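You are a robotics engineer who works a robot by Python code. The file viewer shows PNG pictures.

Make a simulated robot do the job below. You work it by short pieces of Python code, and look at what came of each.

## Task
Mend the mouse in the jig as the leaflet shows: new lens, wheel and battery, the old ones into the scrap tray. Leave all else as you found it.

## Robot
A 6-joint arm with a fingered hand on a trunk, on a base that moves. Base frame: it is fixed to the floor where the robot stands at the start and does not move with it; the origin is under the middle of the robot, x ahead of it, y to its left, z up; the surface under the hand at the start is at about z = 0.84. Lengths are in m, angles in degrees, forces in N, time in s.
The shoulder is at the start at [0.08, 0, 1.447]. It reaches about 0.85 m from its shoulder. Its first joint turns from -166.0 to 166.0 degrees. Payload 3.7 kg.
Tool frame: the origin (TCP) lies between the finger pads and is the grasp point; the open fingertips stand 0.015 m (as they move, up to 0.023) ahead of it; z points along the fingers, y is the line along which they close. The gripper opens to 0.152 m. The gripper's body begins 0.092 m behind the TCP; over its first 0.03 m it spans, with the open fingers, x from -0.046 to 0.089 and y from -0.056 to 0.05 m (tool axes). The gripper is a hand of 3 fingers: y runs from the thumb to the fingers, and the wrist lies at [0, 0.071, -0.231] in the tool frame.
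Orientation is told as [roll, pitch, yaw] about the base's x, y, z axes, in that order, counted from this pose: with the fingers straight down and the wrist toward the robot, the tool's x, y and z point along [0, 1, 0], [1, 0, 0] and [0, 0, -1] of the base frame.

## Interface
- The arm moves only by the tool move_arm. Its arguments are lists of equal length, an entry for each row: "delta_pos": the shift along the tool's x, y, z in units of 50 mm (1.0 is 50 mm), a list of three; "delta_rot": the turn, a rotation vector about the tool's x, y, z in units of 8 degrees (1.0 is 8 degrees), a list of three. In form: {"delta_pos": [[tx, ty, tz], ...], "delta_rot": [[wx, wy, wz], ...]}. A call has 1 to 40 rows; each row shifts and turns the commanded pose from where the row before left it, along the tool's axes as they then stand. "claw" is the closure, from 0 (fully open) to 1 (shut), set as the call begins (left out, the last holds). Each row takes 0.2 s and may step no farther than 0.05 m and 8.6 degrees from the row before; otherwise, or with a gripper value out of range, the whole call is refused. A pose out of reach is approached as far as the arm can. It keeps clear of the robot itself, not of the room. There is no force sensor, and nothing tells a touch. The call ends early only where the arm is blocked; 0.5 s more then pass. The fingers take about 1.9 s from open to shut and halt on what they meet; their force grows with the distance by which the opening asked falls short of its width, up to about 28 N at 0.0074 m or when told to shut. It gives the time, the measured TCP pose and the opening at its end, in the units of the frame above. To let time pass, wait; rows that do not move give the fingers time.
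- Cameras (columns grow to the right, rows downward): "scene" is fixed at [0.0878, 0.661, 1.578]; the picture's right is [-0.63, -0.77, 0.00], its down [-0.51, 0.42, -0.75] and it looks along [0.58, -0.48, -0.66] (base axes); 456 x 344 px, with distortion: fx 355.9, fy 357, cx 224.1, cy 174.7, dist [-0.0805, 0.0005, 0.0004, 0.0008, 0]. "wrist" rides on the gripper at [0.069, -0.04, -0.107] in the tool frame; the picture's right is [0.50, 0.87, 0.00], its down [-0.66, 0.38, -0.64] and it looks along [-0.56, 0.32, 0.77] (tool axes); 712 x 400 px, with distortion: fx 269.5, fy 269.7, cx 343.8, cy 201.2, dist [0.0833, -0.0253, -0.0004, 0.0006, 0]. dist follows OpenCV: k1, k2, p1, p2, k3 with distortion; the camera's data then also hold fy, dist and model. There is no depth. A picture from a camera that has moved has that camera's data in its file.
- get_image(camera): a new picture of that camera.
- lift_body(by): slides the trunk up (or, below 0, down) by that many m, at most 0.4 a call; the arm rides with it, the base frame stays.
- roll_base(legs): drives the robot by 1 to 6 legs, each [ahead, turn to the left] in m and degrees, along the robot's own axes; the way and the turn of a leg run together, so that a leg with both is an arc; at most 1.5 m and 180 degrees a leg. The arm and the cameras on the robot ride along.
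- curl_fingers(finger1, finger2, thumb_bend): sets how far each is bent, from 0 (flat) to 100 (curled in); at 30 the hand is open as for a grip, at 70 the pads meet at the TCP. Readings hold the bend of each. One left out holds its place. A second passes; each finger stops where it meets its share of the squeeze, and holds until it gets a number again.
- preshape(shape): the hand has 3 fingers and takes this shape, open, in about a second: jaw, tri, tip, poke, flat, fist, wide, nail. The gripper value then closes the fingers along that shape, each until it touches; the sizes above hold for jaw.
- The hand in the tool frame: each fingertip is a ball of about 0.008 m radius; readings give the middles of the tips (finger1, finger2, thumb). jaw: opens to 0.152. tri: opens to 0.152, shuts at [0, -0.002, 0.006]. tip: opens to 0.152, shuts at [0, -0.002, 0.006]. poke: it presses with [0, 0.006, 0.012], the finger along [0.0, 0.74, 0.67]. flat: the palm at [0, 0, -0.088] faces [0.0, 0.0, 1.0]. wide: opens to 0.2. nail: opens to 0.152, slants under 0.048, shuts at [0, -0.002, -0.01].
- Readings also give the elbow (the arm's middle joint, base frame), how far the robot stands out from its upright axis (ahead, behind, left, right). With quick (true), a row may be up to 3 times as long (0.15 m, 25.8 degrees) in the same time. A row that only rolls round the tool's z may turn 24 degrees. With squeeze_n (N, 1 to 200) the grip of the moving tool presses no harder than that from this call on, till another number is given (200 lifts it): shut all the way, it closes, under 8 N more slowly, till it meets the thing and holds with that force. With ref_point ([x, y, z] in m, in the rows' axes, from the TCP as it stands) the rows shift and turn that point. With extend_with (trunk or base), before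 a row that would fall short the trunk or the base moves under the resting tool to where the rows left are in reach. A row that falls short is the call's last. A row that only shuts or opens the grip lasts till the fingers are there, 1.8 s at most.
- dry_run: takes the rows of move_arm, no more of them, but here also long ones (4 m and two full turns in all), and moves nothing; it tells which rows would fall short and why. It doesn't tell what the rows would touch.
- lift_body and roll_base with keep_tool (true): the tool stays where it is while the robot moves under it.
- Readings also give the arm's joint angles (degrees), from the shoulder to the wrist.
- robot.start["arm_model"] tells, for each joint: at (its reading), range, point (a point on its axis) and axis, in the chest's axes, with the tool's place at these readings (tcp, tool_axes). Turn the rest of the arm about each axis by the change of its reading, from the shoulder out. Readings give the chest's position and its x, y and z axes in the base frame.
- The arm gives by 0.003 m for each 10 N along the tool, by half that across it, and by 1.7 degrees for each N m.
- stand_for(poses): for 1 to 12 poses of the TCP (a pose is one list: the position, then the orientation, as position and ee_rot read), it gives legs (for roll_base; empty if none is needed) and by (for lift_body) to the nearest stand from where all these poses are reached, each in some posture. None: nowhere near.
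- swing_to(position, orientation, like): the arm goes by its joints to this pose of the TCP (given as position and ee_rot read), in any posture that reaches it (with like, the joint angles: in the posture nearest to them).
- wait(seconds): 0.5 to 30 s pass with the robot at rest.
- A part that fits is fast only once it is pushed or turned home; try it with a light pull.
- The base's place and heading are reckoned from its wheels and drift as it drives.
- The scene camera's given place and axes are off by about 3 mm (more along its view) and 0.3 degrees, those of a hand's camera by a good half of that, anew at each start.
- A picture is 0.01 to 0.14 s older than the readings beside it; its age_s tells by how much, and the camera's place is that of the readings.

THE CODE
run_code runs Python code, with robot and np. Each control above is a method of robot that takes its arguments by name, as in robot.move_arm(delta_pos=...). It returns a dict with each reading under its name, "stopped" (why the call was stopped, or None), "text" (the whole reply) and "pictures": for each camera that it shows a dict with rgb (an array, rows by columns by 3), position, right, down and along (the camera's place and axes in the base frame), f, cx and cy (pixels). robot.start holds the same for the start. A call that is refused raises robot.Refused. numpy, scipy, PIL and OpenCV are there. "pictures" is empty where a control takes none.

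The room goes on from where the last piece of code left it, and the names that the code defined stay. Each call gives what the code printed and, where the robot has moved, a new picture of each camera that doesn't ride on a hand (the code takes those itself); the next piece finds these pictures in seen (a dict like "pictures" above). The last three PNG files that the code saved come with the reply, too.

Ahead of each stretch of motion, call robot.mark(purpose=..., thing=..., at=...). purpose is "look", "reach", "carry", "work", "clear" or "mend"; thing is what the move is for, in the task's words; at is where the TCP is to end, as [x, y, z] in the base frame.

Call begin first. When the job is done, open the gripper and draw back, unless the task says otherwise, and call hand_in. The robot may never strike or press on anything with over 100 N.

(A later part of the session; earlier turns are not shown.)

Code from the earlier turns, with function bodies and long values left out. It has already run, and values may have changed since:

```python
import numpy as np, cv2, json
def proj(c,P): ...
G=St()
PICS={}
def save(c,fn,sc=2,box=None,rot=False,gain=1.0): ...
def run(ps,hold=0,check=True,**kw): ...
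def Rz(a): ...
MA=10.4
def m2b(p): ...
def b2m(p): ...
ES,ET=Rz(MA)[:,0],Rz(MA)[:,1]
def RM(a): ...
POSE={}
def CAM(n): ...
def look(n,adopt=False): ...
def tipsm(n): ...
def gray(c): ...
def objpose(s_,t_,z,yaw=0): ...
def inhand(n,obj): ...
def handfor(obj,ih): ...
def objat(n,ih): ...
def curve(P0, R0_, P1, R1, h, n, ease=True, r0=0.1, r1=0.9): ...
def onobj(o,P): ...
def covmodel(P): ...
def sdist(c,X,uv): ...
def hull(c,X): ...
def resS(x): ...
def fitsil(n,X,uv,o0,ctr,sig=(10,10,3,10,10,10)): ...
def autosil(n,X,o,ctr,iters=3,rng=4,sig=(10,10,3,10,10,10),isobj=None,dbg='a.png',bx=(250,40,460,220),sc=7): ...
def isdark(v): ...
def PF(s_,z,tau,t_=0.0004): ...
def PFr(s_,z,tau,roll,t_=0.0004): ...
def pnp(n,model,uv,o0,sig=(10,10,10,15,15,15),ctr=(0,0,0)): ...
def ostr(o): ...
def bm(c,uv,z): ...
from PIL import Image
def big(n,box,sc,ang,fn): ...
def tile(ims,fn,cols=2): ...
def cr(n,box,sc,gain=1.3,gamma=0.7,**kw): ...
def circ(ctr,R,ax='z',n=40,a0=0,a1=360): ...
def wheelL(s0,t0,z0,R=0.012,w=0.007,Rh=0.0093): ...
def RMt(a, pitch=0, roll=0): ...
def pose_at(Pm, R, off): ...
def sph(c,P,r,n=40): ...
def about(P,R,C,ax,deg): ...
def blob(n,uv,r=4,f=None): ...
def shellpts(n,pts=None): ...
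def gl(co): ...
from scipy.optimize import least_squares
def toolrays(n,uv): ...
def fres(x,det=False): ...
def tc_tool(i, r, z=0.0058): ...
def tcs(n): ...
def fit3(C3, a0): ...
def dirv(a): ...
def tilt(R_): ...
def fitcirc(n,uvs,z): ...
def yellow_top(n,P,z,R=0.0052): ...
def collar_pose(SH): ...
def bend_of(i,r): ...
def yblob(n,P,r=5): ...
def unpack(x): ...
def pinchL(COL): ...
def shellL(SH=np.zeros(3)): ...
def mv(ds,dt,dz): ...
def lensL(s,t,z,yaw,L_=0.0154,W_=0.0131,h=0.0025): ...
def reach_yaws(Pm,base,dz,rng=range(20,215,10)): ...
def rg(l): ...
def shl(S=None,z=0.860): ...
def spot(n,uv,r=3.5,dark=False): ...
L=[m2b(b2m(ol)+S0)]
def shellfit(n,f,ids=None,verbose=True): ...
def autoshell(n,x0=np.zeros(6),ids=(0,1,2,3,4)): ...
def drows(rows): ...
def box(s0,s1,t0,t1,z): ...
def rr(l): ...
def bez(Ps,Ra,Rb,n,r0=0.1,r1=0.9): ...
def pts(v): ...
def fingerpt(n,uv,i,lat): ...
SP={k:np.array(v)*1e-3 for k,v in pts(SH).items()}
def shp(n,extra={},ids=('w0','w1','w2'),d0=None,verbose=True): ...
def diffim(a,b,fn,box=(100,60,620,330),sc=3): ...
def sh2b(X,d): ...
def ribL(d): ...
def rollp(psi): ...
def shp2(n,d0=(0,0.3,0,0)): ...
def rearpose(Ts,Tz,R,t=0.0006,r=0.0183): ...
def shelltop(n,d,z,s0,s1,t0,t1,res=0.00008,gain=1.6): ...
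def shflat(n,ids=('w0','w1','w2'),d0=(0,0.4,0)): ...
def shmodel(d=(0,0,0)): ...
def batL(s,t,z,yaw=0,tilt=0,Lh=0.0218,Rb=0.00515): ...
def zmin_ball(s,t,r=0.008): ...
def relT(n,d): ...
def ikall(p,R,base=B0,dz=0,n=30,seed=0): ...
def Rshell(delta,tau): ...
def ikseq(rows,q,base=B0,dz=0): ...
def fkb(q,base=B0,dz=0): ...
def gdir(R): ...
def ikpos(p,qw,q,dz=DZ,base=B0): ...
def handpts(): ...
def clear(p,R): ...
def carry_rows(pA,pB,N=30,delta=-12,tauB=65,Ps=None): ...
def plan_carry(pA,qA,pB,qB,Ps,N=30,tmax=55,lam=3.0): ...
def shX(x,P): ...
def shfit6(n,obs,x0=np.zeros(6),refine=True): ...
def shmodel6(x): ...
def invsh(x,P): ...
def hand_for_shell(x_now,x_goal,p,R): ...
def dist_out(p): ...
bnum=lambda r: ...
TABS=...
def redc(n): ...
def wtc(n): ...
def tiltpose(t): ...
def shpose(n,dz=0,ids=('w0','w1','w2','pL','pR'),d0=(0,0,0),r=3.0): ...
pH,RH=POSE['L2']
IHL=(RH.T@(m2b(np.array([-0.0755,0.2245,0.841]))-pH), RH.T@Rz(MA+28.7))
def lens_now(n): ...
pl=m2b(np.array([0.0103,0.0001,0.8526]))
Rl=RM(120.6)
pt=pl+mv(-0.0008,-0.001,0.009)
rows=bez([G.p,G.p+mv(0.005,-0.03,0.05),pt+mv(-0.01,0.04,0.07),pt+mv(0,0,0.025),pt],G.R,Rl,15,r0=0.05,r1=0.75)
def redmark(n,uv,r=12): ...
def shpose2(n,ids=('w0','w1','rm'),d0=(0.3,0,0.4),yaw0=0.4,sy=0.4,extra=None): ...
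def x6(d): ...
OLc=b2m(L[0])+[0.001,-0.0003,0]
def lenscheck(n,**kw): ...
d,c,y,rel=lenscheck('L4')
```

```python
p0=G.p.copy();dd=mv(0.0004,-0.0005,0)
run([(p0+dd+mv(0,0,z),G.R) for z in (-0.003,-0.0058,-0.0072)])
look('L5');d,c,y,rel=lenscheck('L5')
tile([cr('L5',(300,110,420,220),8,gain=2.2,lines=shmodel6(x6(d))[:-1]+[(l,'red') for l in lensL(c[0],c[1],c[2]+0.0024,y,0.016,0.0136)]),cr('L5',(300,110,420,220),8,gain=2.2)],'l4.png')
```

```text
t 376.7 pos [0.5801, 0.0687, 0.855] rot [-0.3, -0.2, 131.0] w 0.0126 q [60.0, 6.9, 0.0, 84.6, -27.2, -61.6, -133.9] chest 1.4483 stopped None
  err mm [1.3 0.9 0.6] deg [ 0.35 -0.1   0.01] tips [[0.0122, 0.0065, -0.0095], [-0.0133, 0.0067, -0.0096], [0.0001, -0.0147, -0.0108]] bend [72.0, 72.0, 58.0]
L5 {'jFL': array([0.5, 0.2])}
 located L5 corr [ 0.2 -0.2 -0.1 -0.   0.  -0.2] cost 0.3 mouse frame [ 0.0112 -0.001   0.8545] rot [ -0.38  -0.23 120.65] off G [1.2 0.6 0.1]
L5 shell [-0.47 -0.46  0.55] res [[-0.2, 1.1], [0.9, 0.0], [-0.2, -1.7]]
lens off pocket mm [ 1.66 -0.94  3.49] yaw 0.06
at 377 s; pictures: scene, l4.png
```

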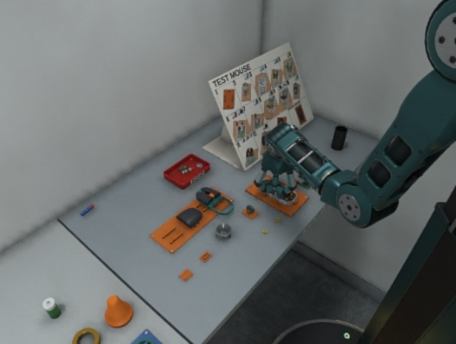

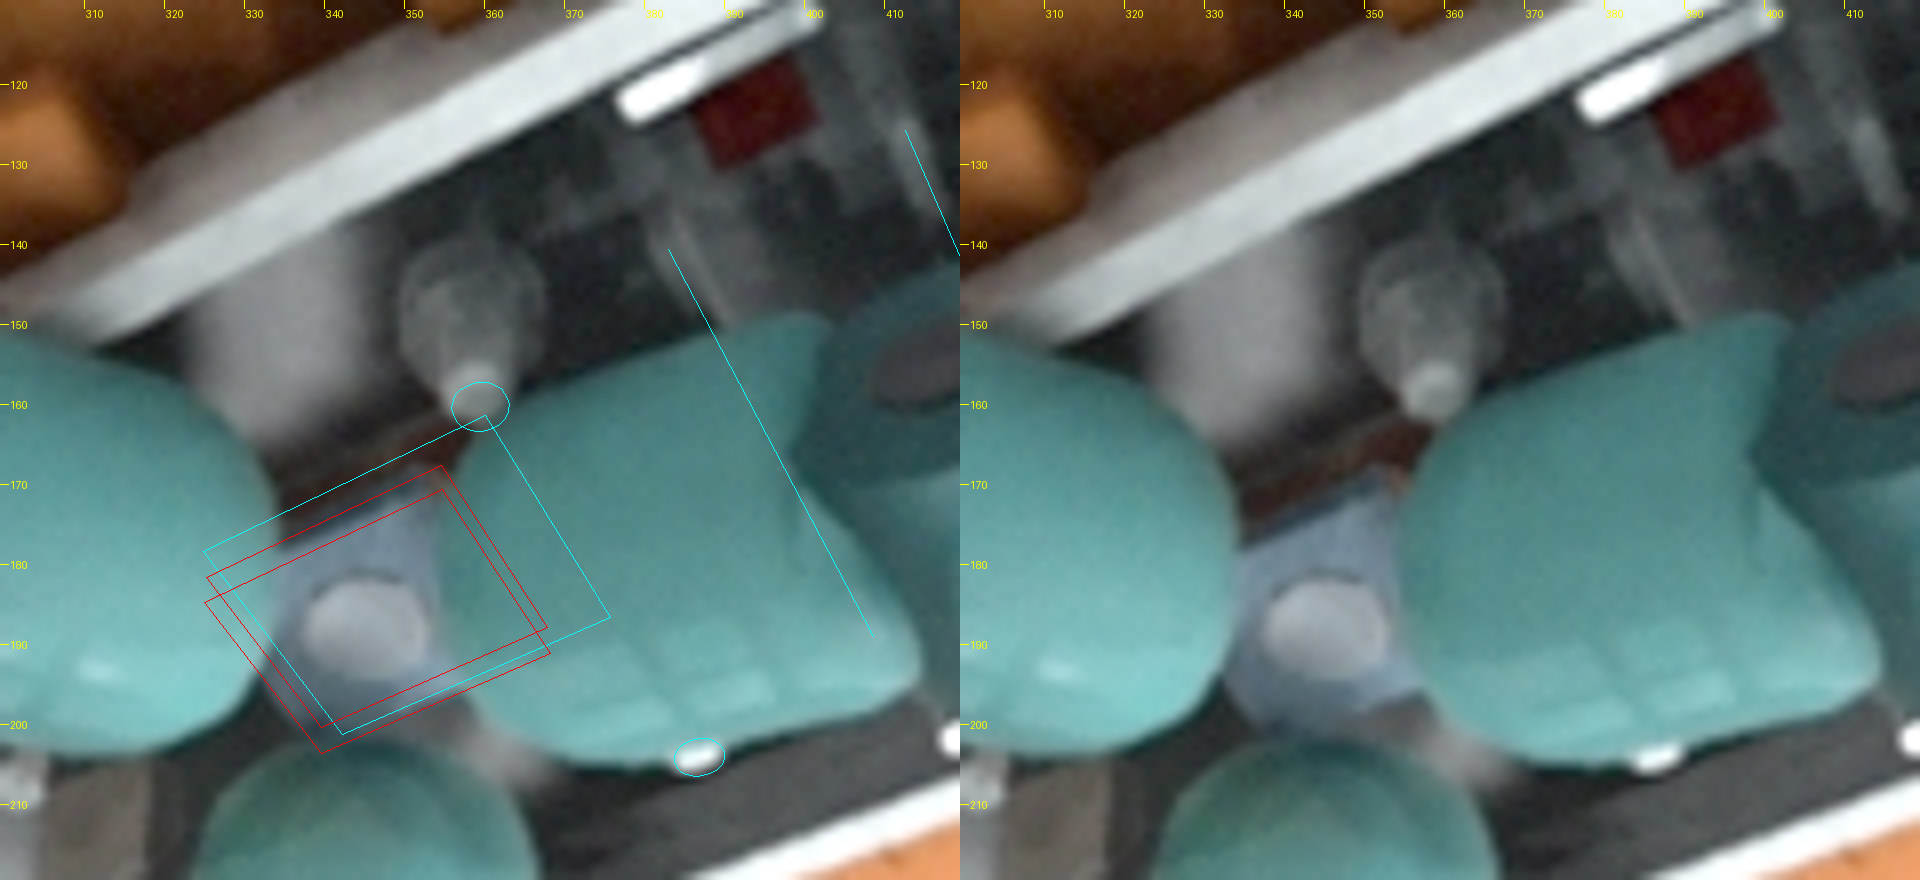

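```python
def set_lens(n,uv):
    global IHL
    p,R=POSE[n];zt=(p+R@IHL[0])[2]
    c=bm(CAM(n),[uv],zt+0.0026)[0];IHL=(R.T@(m2b(np.array([c[0],c[1],zt]))-p),IHL[1])
set_lens('L5',(345.4,188.0))
d,c,y,rel=lenscheck('L5')
p0=G.p.copy();dd=mv(-0.0019,0.0012,0)
run([(p0+dd,G.R)],hold=0)
look('L6');d,c,y,rel=lenscheck('L6')
tile([cr('L6',(300,110,420,220),8,gain=2.2,lines=shmodel6(x6(d))[:-1]+[(l,'red') for l in lensL(c[0],c[1],c[2]+0.0024,y,0.016,0.0136)]),cr('L6',(300,110,420,220),8,gain=2.2)],'l4.png')
```

```text
L5 shell [-0.47 -0.46  0.55] res [[-0.2, 1.1], [0.9, 0.0], [-0.2, -1.7]]
lens off pocket mm [ 2.19 -1.45  3.49] yaw 0.06
t 377.1 pos [0.5794, 0.0682, 0.8554] rot [-0.3, -0.1, 131.1] w 0.0126 q [60.0, 6.6, 0.0, 85.1, -27.3, -61.6, -133.9] chest 1.4476 stopped None
  err mm [ 2.7 -0.4  1. ] deg [ 0.27 -0.16  0.11] tips [[0.0122, 0.0065, -0.0095], [-0.0133, 0.0067, -0.0096], [0.0002, -0.0162, -0.0103]] bend [72.0, 72.0, 58.0]
L6 {'jFL': array([-0.4, -0.6])}
 located L6 corr [-0.1  0.3  0.2  0.1 -0.1  0.2] cost 0.6 mouse frame [ 0.0102 -0.0011  0.855 ] rot [ -0.36  -0.1  120.7 ] off G [ 2.4 -0.5  0.6]
L6 shell [-0.81 -0.41  0.83] res [[0.0, 0.6], [0.2, 0.0], [-0.2, -1.6]]
lens off pocket mm [ 1.59 -1.58  3.99] yaw -0.16
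at 377 s; pictures: scene, l4.png
```

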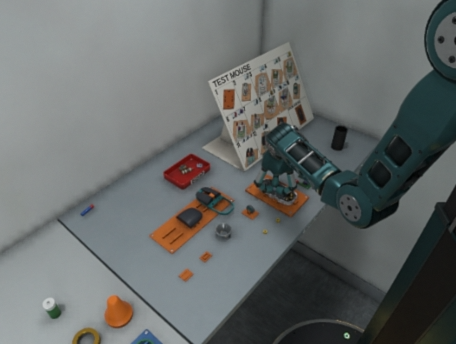

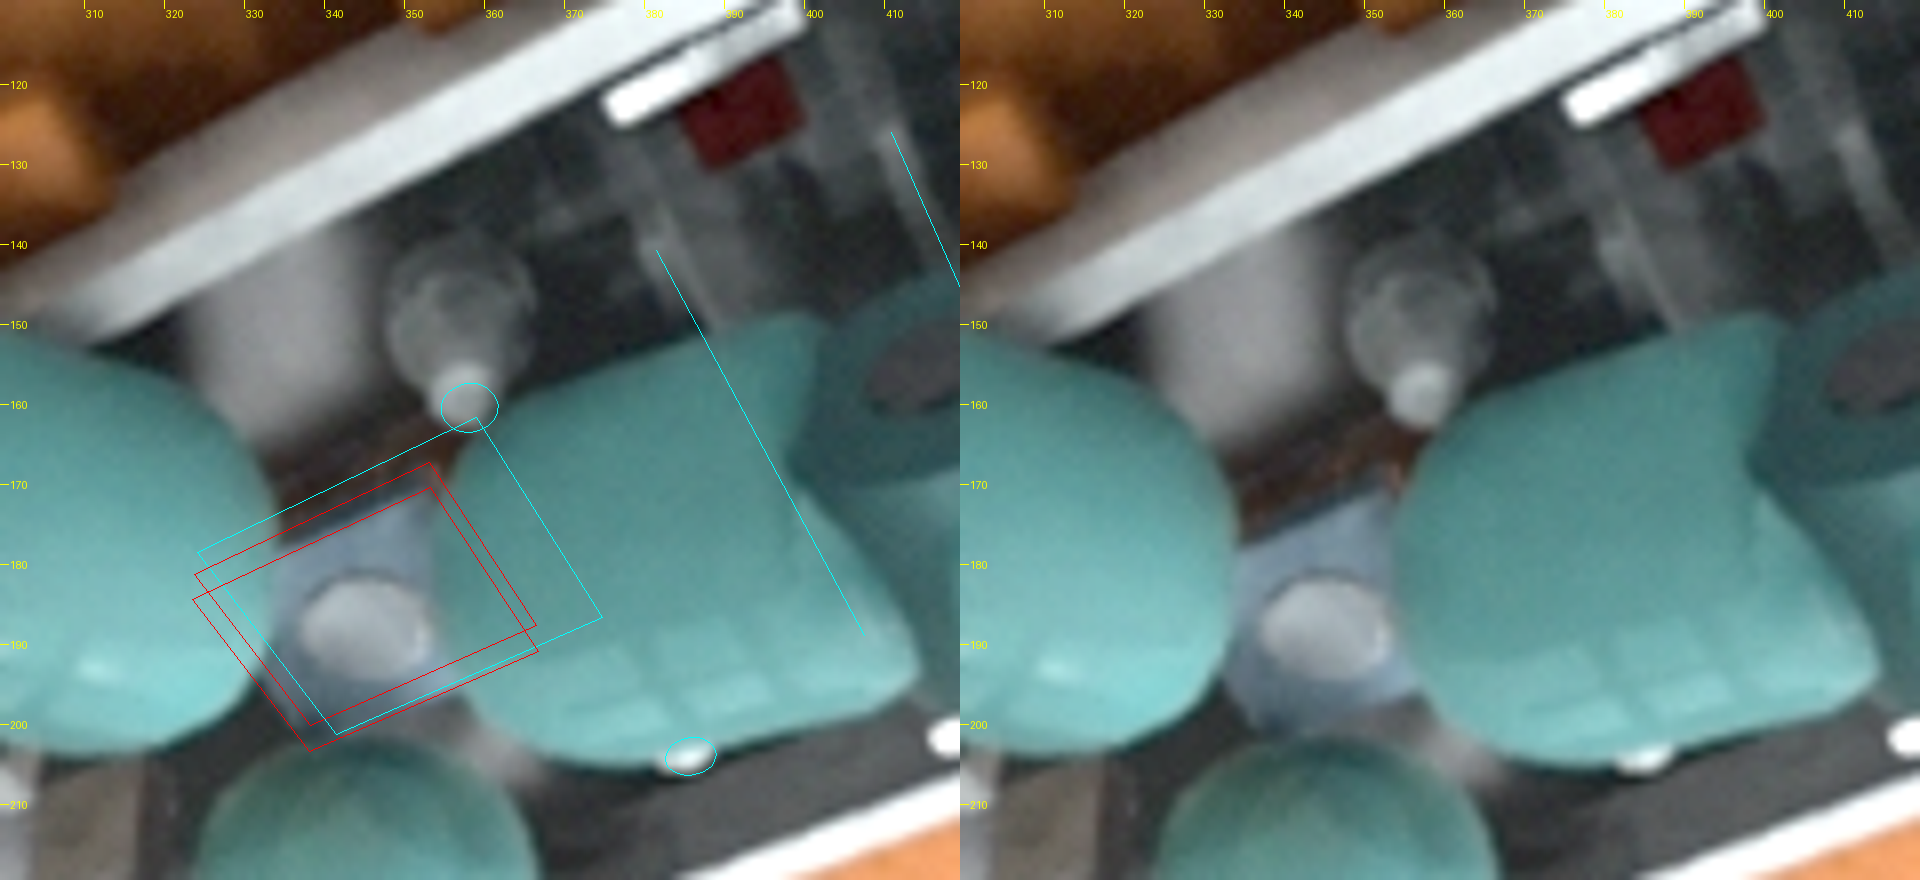

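```python
tile([cr(n,(390,50,540,200),5,gain=1.5,lines=TABS+[m2b(OLc)]) for n in ('L4','L6')],'l6.png')
tile([cr(n,(400,115,470,175),11,gain=2.2) for n in ('L4','L6')],'l6b.png')
```

```text
at 377 s; pictures: l6.png, l6b.png
```

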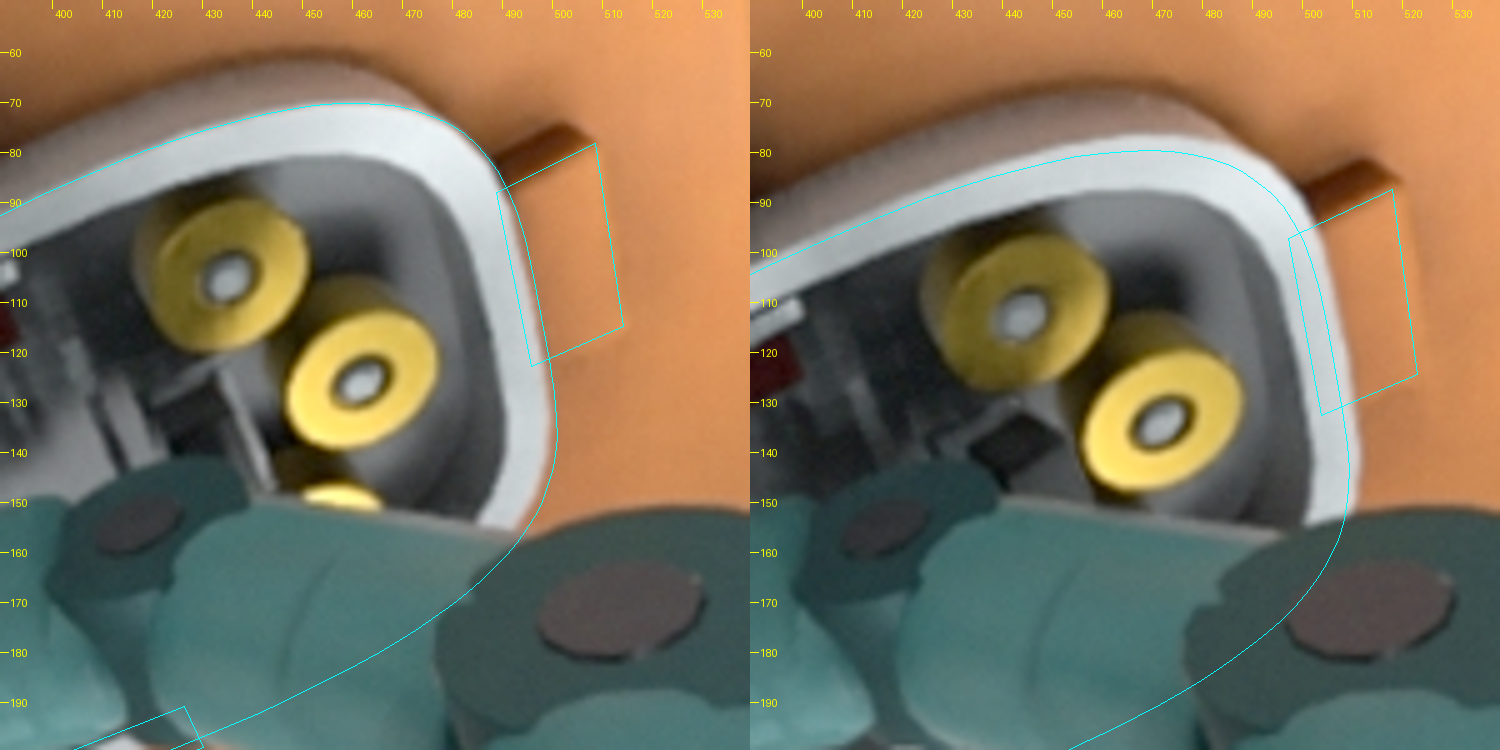

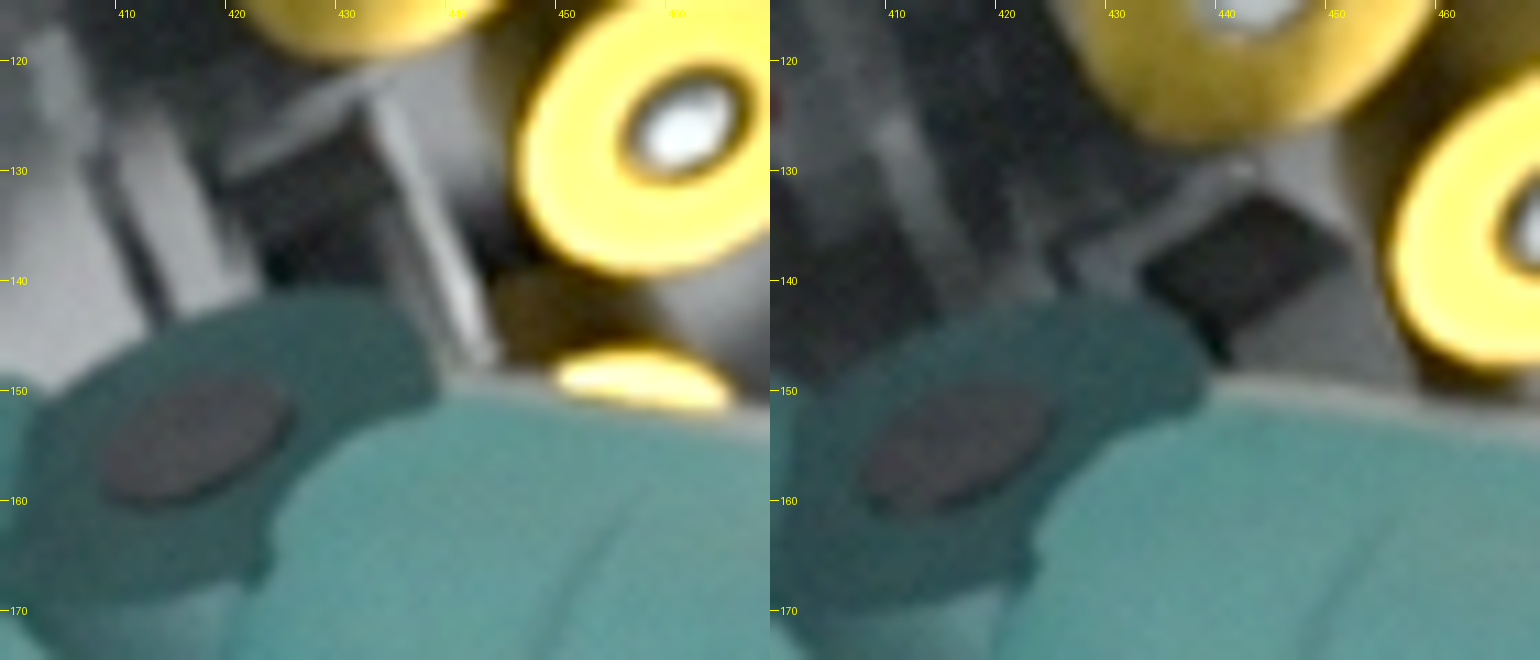

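```python
C=G.p+G.R@IHL[0]
rows=[]
for u in (0.5,1.0):
    p1,R1=about(G.p,G.R,C,ET,8*u);rows.append((p1+mv(-0.0003,0.0002,0.0008),R1))
robot.mark(purpose='carry',thing='new lens',at=list(map(float,rows[-1][0])))
run(rows)
look('L7');d,c,y,rel=lenscheck('L7')
def lensL3(n):
    p,R=POSE[n];P=np.array([[1,1],[1,-1],[-1,-1],[-1,1],[1,1]])*[0.008,0.0068]
    return [(p+R@IHL[0]+np.c_[P,np.full(5,h)]@(R@IHL[1]).T,'red') for h in (0,0.0024)]
tile([cr('L7',(300,110,420,220),8,gain=2.2,lines=shmodel6(x6(d))[:-1]+lensL3('L7')),cr('L7',(300,110,470,220),5,gain=2.2)],'l4.png',cols=1) if False else None
a_=cr('L7',(300,105,470,215),8,gain=2.2,lines=shmodel6(x6(d))[:-1]+lensL3('L7'));b_=cr('L7',(300,105,470,215),8,gain=2.2)
tile([a_,b_],'l4.png',cols=1)
```

```text
t 378.0 pos [0.5774, 0.0684, 0.856] rot [6.5, -4.1, 130.9] w 0.0023 q [58.3, 11.7, 0.0, 79.2, -29.1, -68.2, -135.7] chest 1.4481 stopped None
  err mm [ 1.1 -0.4  0.9] deg [ 0.29 -0.28  0.13] tips [[0.0069, 0.0032, -0.0094], [-0.0079, 0.0053, -0.0108], [-0.0003, -0.0104, -0.0097]] bend [75.0, 74.0, 61.0]
L7 {'jFL': array([-0.1, -0.1])}
 located L7 corr [-0.  0.  0.  0. -0.  0.] cost 0.0 mouse frame [ 0.0086 -0.0005  0.856 ] rot [  6.48  -4.12 120.45] off G [ 1.1 -0.4  0.9]
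L7 shell [-0.6  -0.18  0.76] res [[-0.0, 0.5], [0.3, 0.0], [-0.2, -1.1]]
lens off pocket mm [-0.17 -1.26  5.11] yaw -0.09
at 378 s; pictures: scene, l4.png
```

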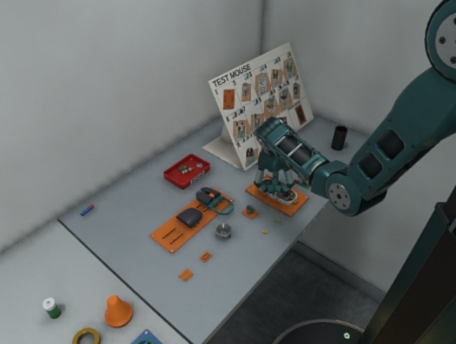

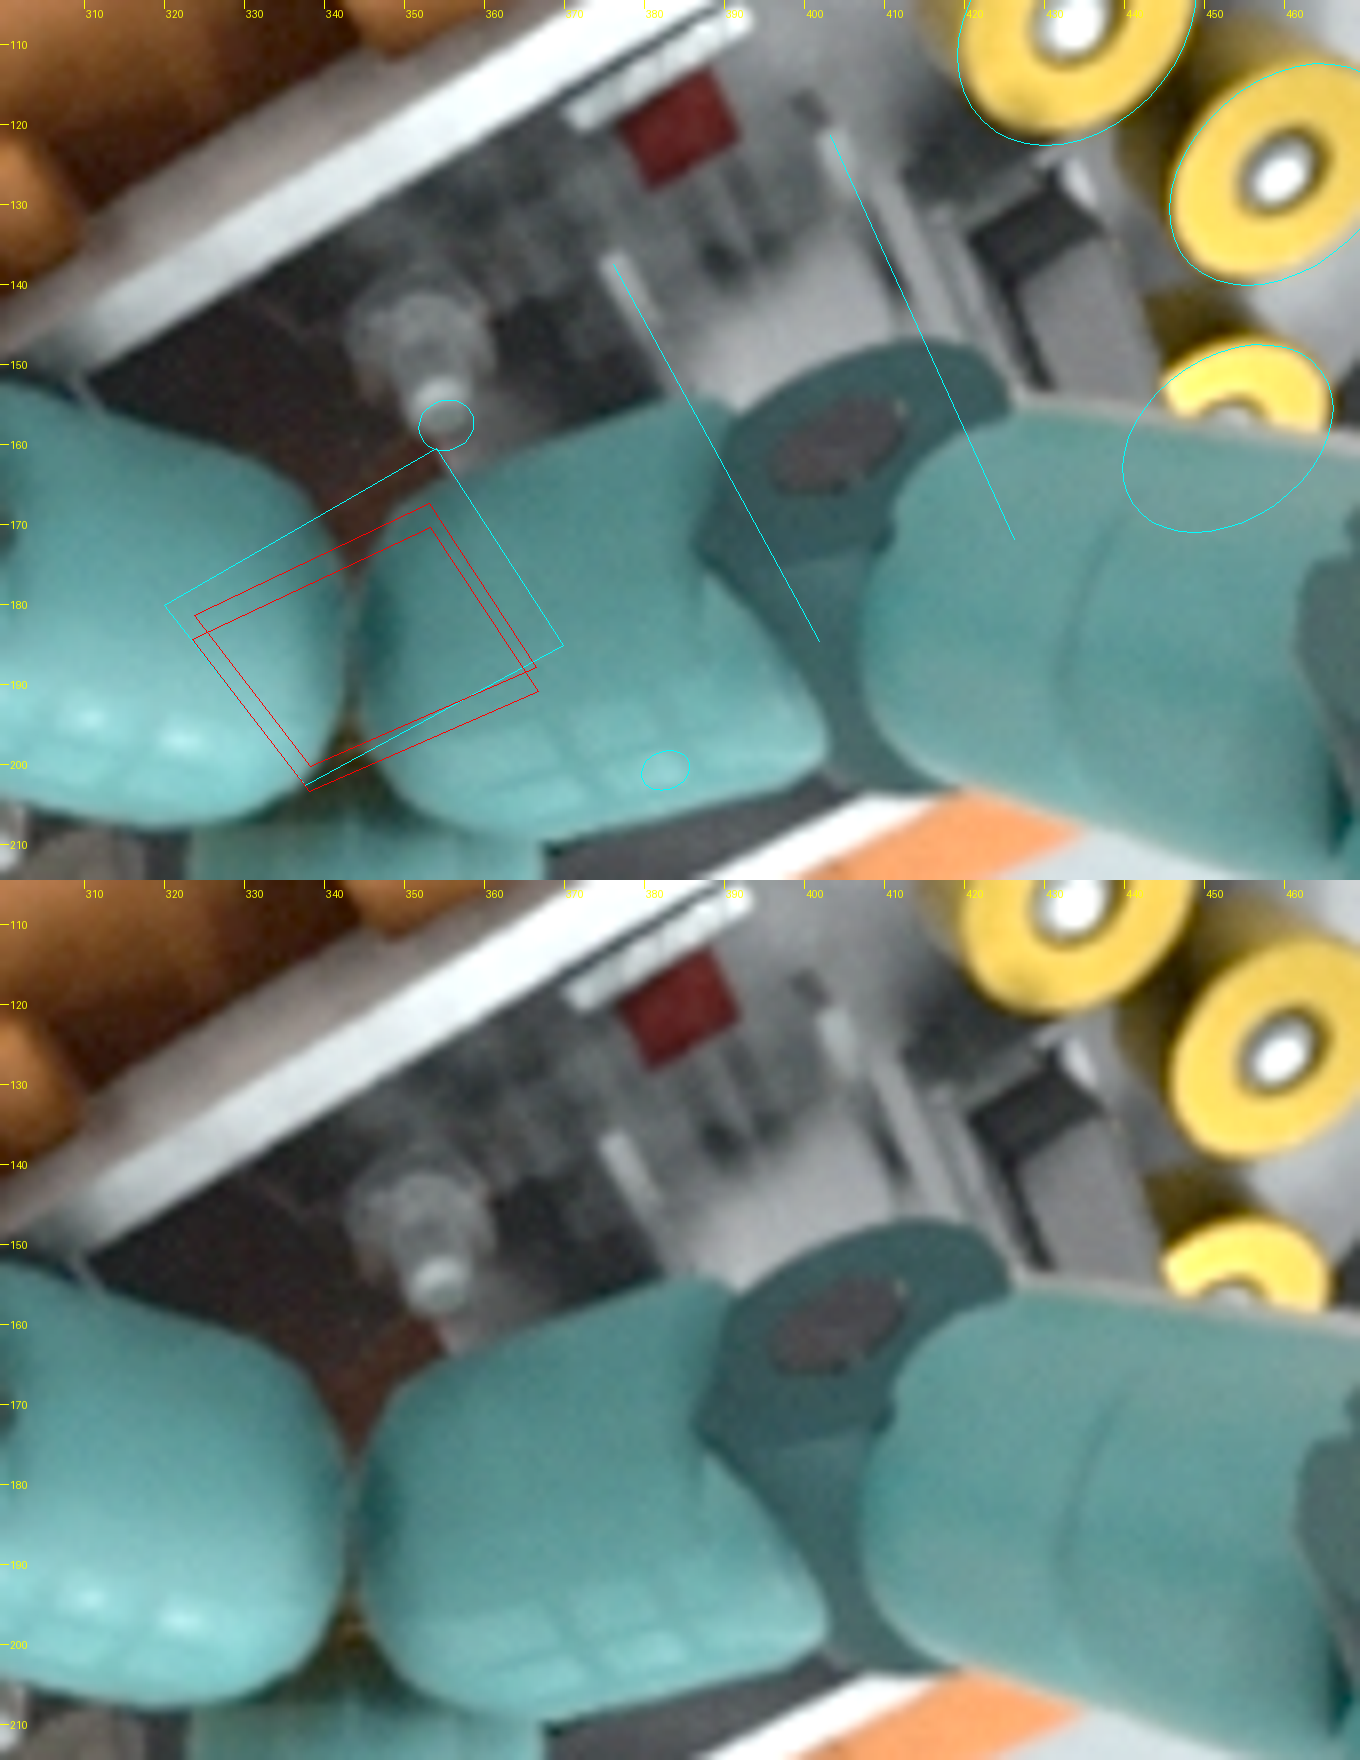

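```python
look('L8')
tile([cr('L8',(220,120,420,260),7,gain=2.0)],'l8.png',cols=1)
save(PICS['L8'],'l8f.png',sc=2,gain=1.4)
```

```text
L8 {'jFL': array([-0.1, -0.1])}
 located L8 corr [-0.  0.  0.  0. -0.  0.] cost 0.0 mouse frame [ 0.0086 -0.0005  0.8561] rot [  6.48  -4.12 120.45] off G [ 1.1 -0.4  0.9]
at 378 s; pictures: l8.png, l8f.png
```

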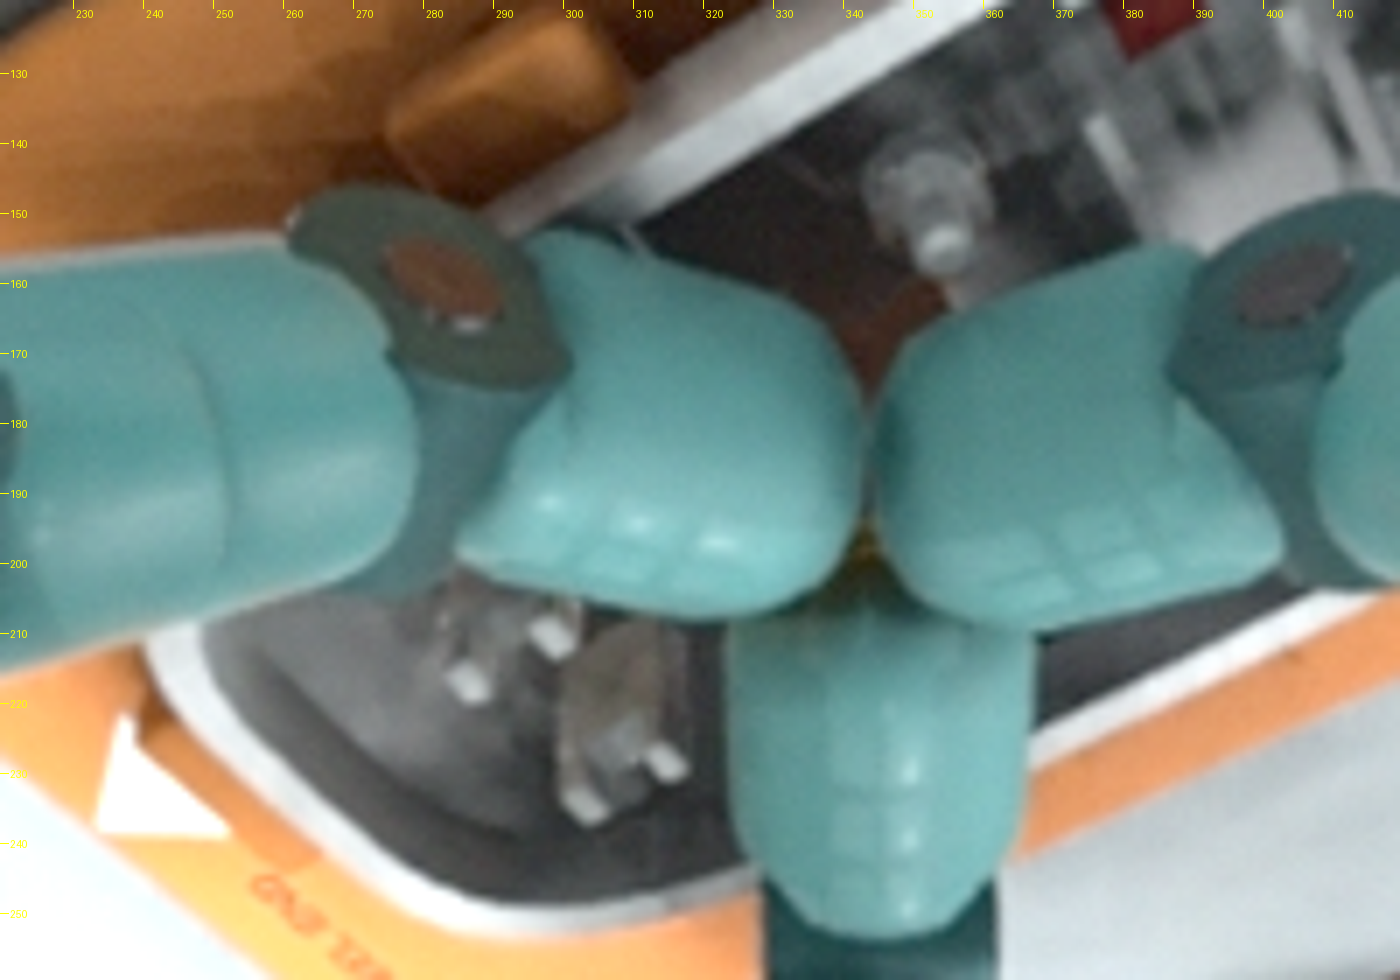

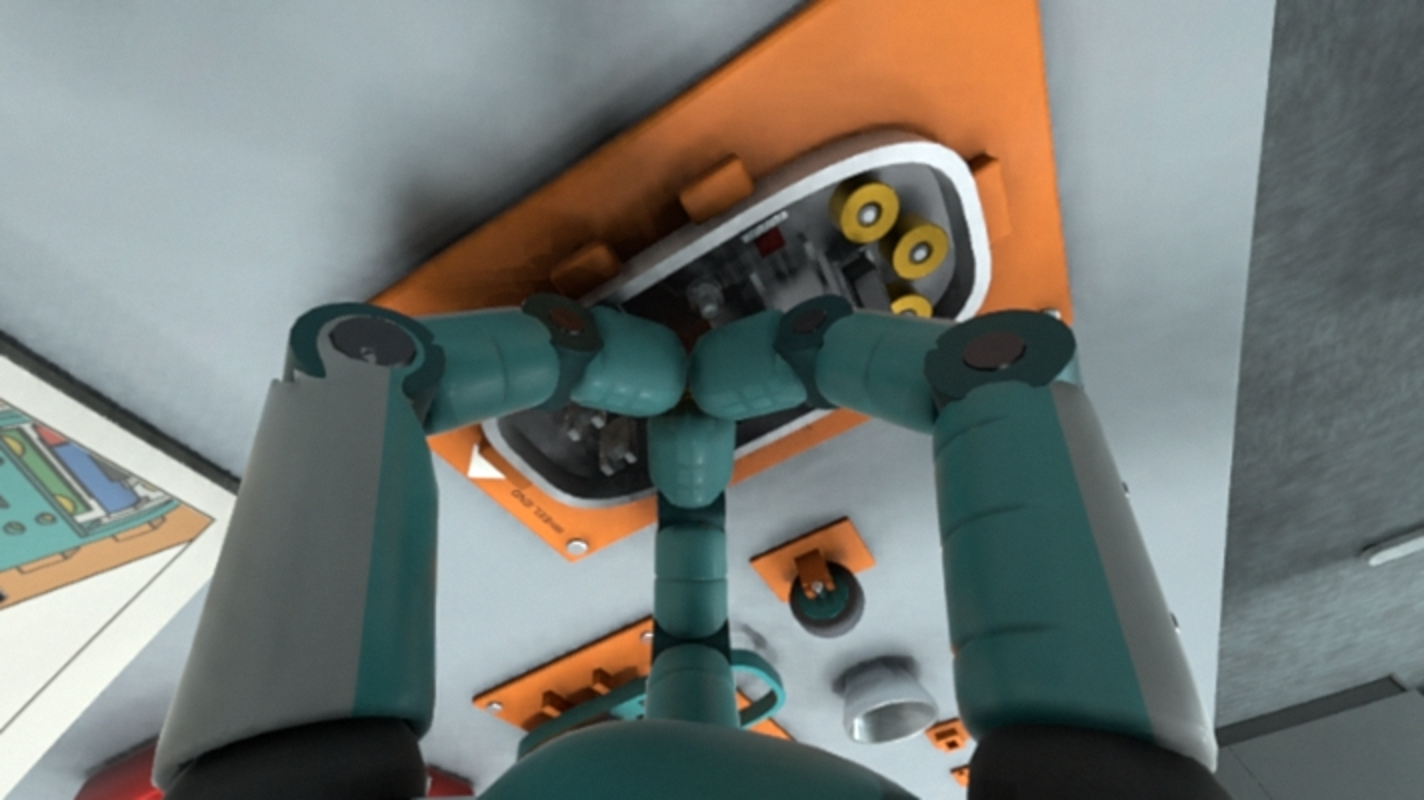

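```python
p0=G.p.copy()
robot.mark(purpose='mend',thing='new lens',at=list(map(float,p0+mv(0,0,0.016))))
run([(p0+mv(0,0,z),G.R) for z in (0.002,0.005,0.010,0.016)],claw=0.85)
look('L9')
tile([cr('L9',(220,90,460,260),6,gain=1.8)],'l8.png',cols=1)
```

```text
t 379.1 pos [0.5779, 0.0697, 0.8717] rot [6.5, -4.0, 130.9] w 0.0236 q [58.2, 11.2, 0.0, 83.2, -28.6, -71.3, -137.5] chest 1.4481 stopped None
  err mm [1.6 0.9 0.6] deg [ 0.21 -0.34  0.13] tips [[0.0176, 0.0095, -0.0097], [-0.017, 0.01, -0.0099], [-0.0001, -0.0207, -0.0098]] bend [70.0, 70.0, 56.0]
L9 {'jFL': array([ 0.5, -0.4])}
 located L9 corr [ 0.3  0.   0.2  0.1 -0.2 -0.2] cost 0.5 mouse frame [0.0082 0.0003 0.8712] rot [  6.45  -4.04 120.48] off G [0.6 0.4 0. ]
at 379 s; pictures: scene, l8.png
```

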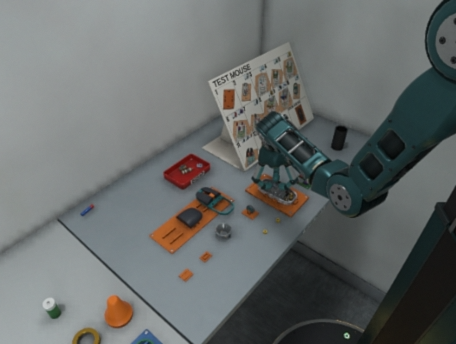

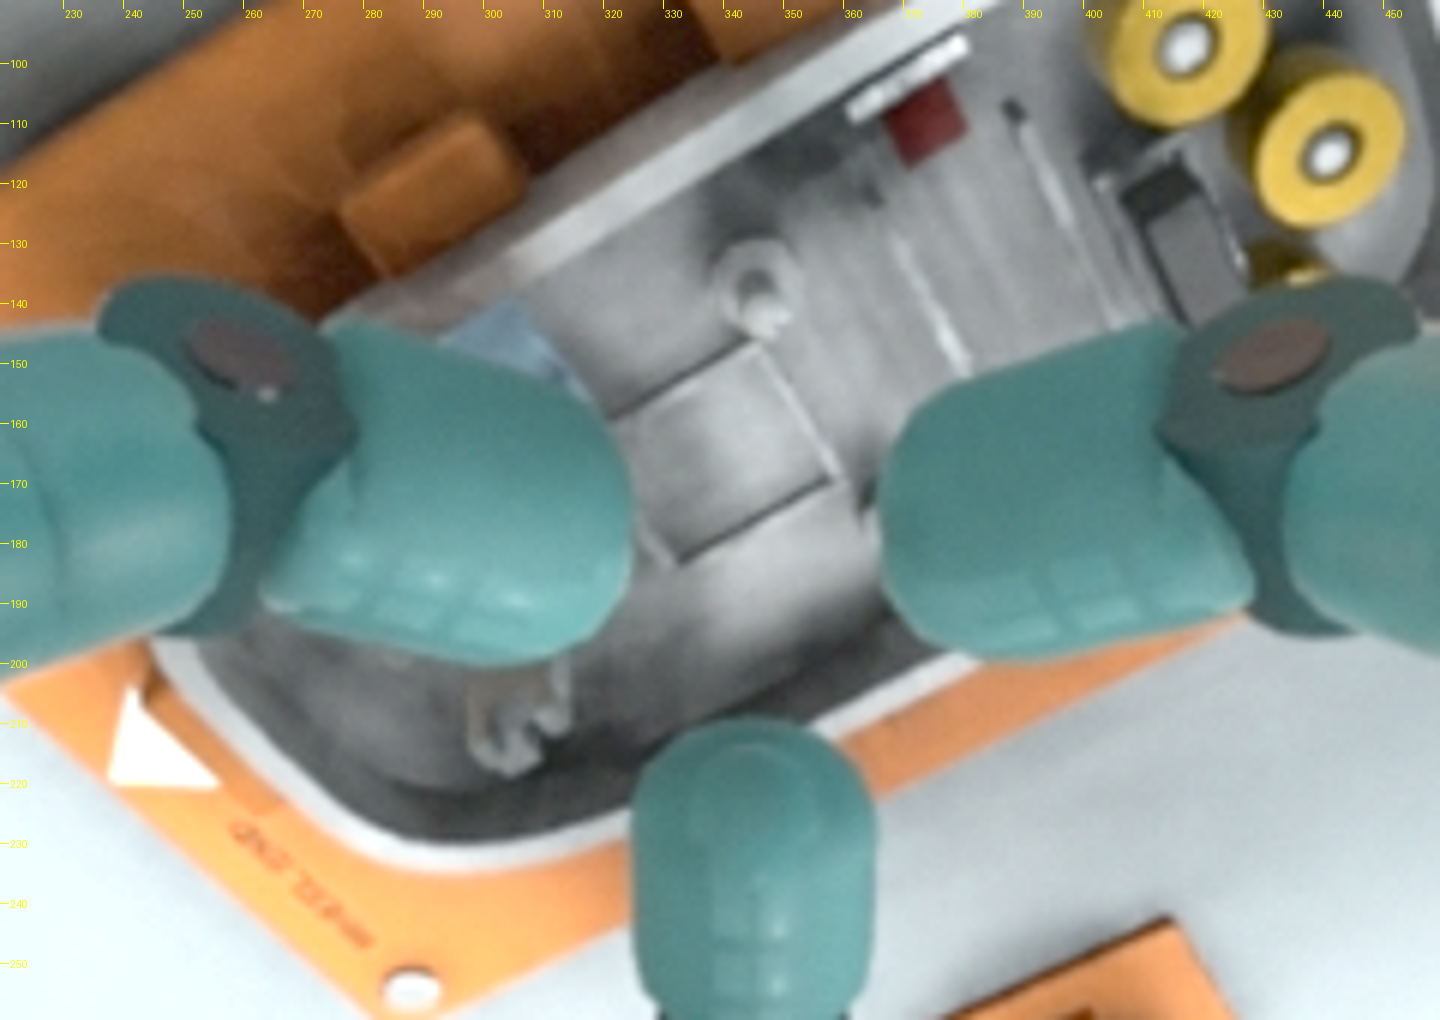

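```python
import inspect
print(G.p, b2m(G.p))
print(G.last.keys())
```

```text
[0.5763 0.0688 0.8711] [0.0076 0.     0.8711]
dict_keys(['stopped', 'text', 'clock', 'position', 'ee_rot', 'grip_width', 'shape', 'bend', 'fingertips', 'joint angles', 'elbow', "joints allow a turn about the tool's z of", 'trunk travel left (down, up)', 'robot x, y, heading', 'stands out', 'chest position', 'chest axes', 'pictures'])
at 379 s; pictures: none, as the robot has not moved
```

```python
c=look('M0')
print(tipsm('M0').round(4))
print(b2m(c['position']).round(4))
save(PICS['M0']['rgb'],'a.png') if False else None
Image.fromarray(PICS['M0']['rgb']).resize((1424,800),Image.LANCZOS).save('a.png')
tile([cr('M0',(250,90,430,230),7,gain=1.6)],'b.png',1)
s=robot.get_image(camera='scene')
sc=s['pictures']['scene'] if 'pictures' in s else s
u=proj(sc,m2b([0,0,0.855]))[0];print(u)
Image.fromarray(sc['rgb']).crop((int(u[0]-60),int(u[1]-60),int(u[0]+60),int(u[1]+40))).resize((1080,900),Image.LANCZOS).save('c.png')
```

```text
M0 {'jFL': array([ 0.5, -0.4])}
 located M0 corr [ 0.3  0.   0.2  0.1 -0.2 -0.1] cost 0.5 mouse frame [0.0082 0.0003 0.8712] rot [  6.45  -4.04 120.48] off G [0.6 0.4 0. ]
[[-0.0103 -0.0006  0.8834]
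 [ 0.019   0.0175  0.8798]
 [ 0.0201 -0.0175  0.8794]]
[-0.0156 -0.0691  0.9806]
[277.1198 191.7919]
at 379 s; pictures: a.png, b.png, c.png
```

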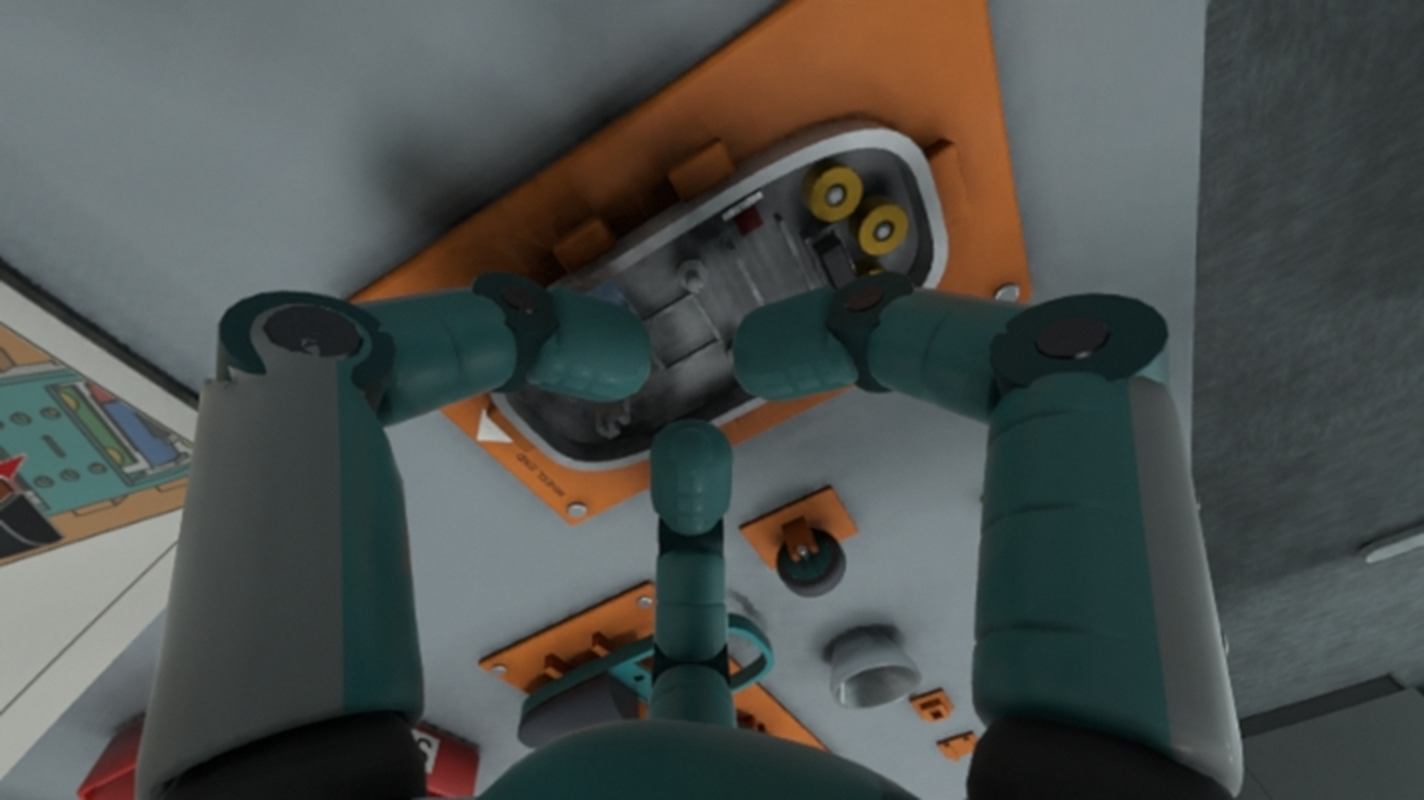

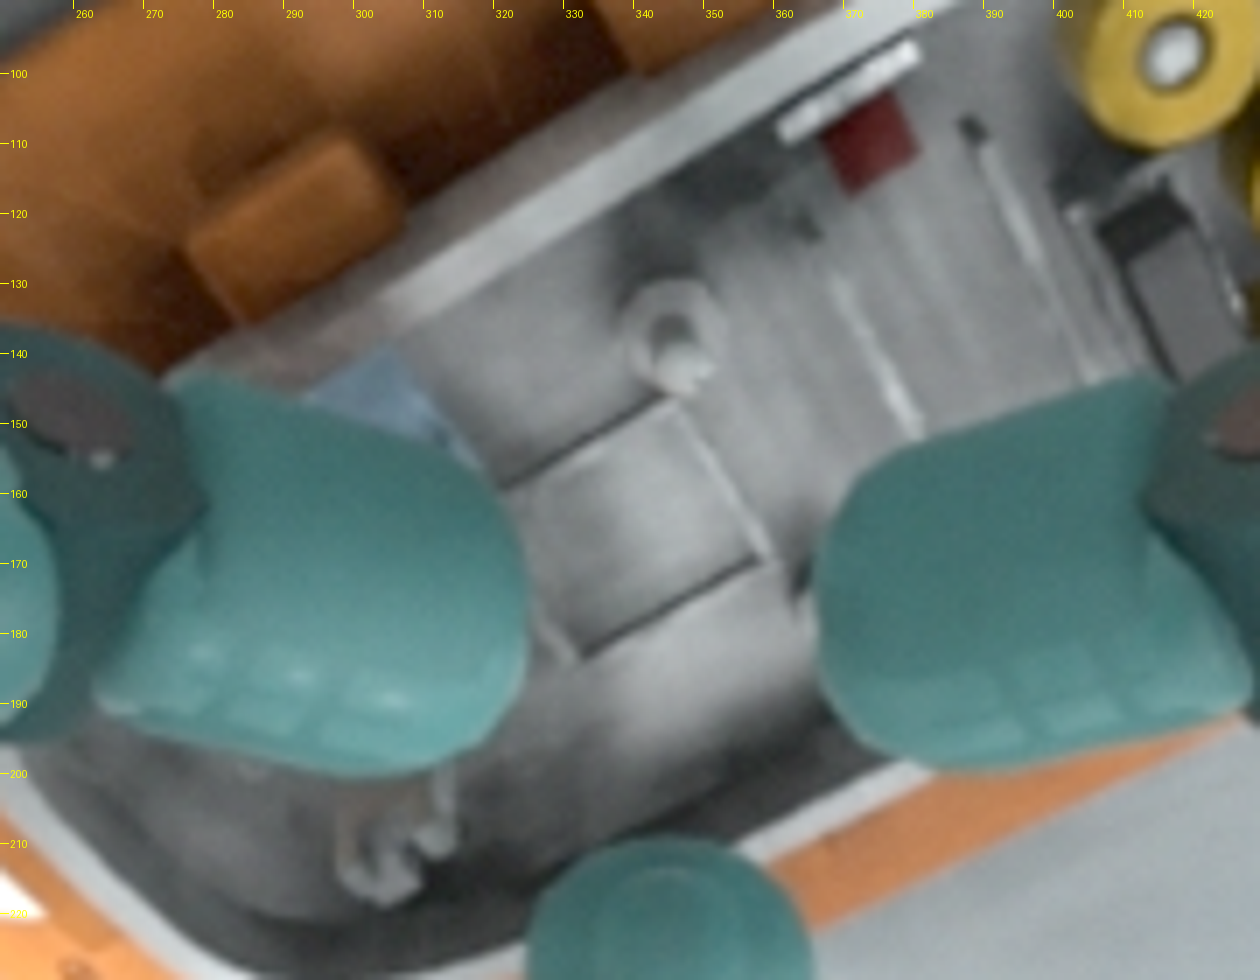

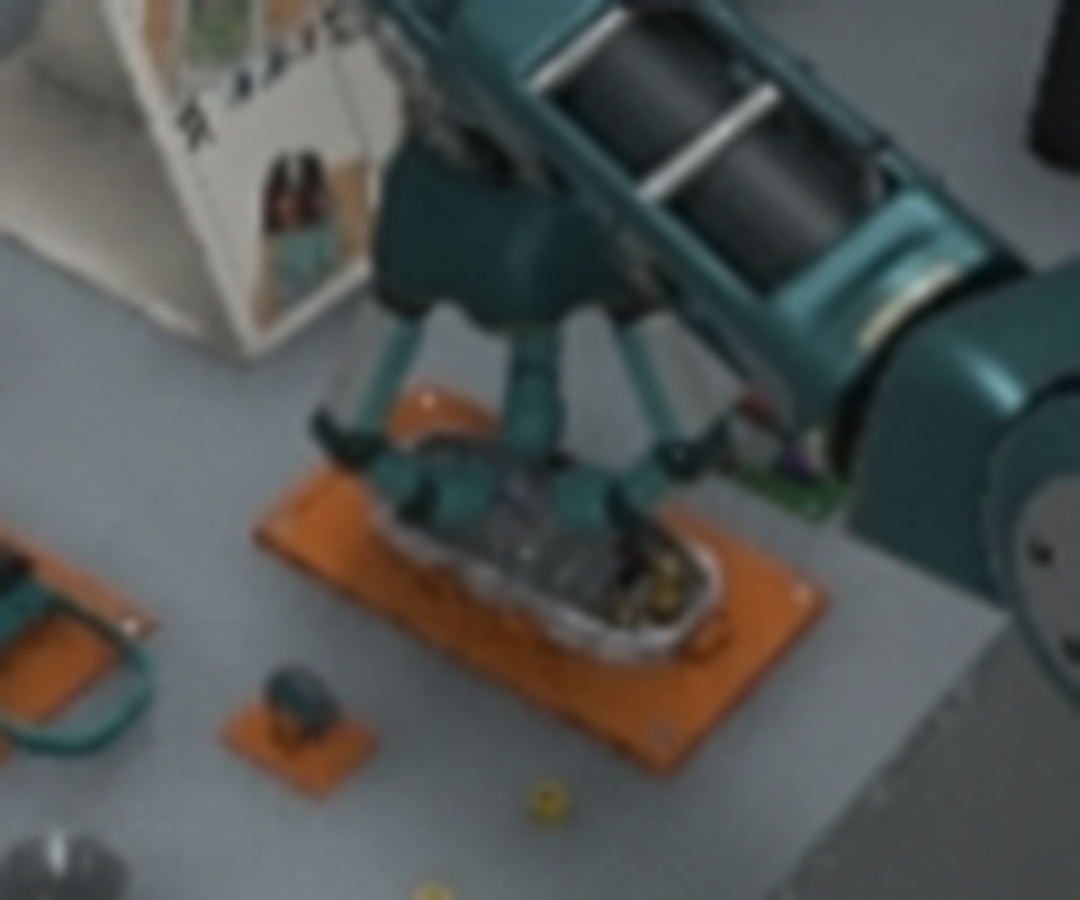

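```python
print(bm(c,[305,140],0.8543),bm(c,[317,155],0.8543),bm(c,[293,147],0.8543))
robot.mark(purpose='mend',thing='new lens',at=m2b([0.020,-0.014,0.875]).tolist())
run(bez([G.p,m2b([0.012,-0.005,0.876]),m2b([0.020,-0.014,0.875])],G.R,RM(120.6),4),hold=2,claw=0.78)
c=look('M1');print(tipsm('M1').round(4))
tile([cr('M1',(260,100,440,240),7,gain=1.6)],'b.png',1)
Image.fromarray(PICS['M1']['rgb']).resize((1424,800),Image.LANCZOS).save('a.png')
```

```text
[ 0.0156 -0.0232  0.8543] [ 0.015  -0.0133  0.8543] [ 0.0226 -0.0233  0.8543]
t 380.4 pos [0.5921, 0.0579, 0.8749] rot [-0.5, 0.0, 131.0] w 0.0329 q [61.4, 8.7, 0.0, 86.8, -25.7, -64.3, -137.0] chest 1.4481 stopped None
  err mm [ 1.1  0.7 -0.1] deg [ 0.33 -0.38  0.01] tips [[0.0226, 0.0134, -0.0103], [-0.0224, 0.0123, -0.0103], [0.0001, -0.0248, -0.01]] bend [66.0, 66.0, 53.0]
M1 {'jFL': array([-0.1, -0.3])}
 located M1 corr [ -17.2    3.8   67.3    0.6    3.9 -311.2] cost 1419.8 mouse frame [ 0.0044 -0.0069  0.9422] rot [ -0.33  -0.2  102.74] off G [-16.6   4.2  67.2]
[[-0.0207  0.0012  0.9524]
 [ 0.0235  0.01    0.9527]
 [ 0.0097 -0.0311  0.9521]]
at 380 s; pictures: scene, b.png, a.png
```

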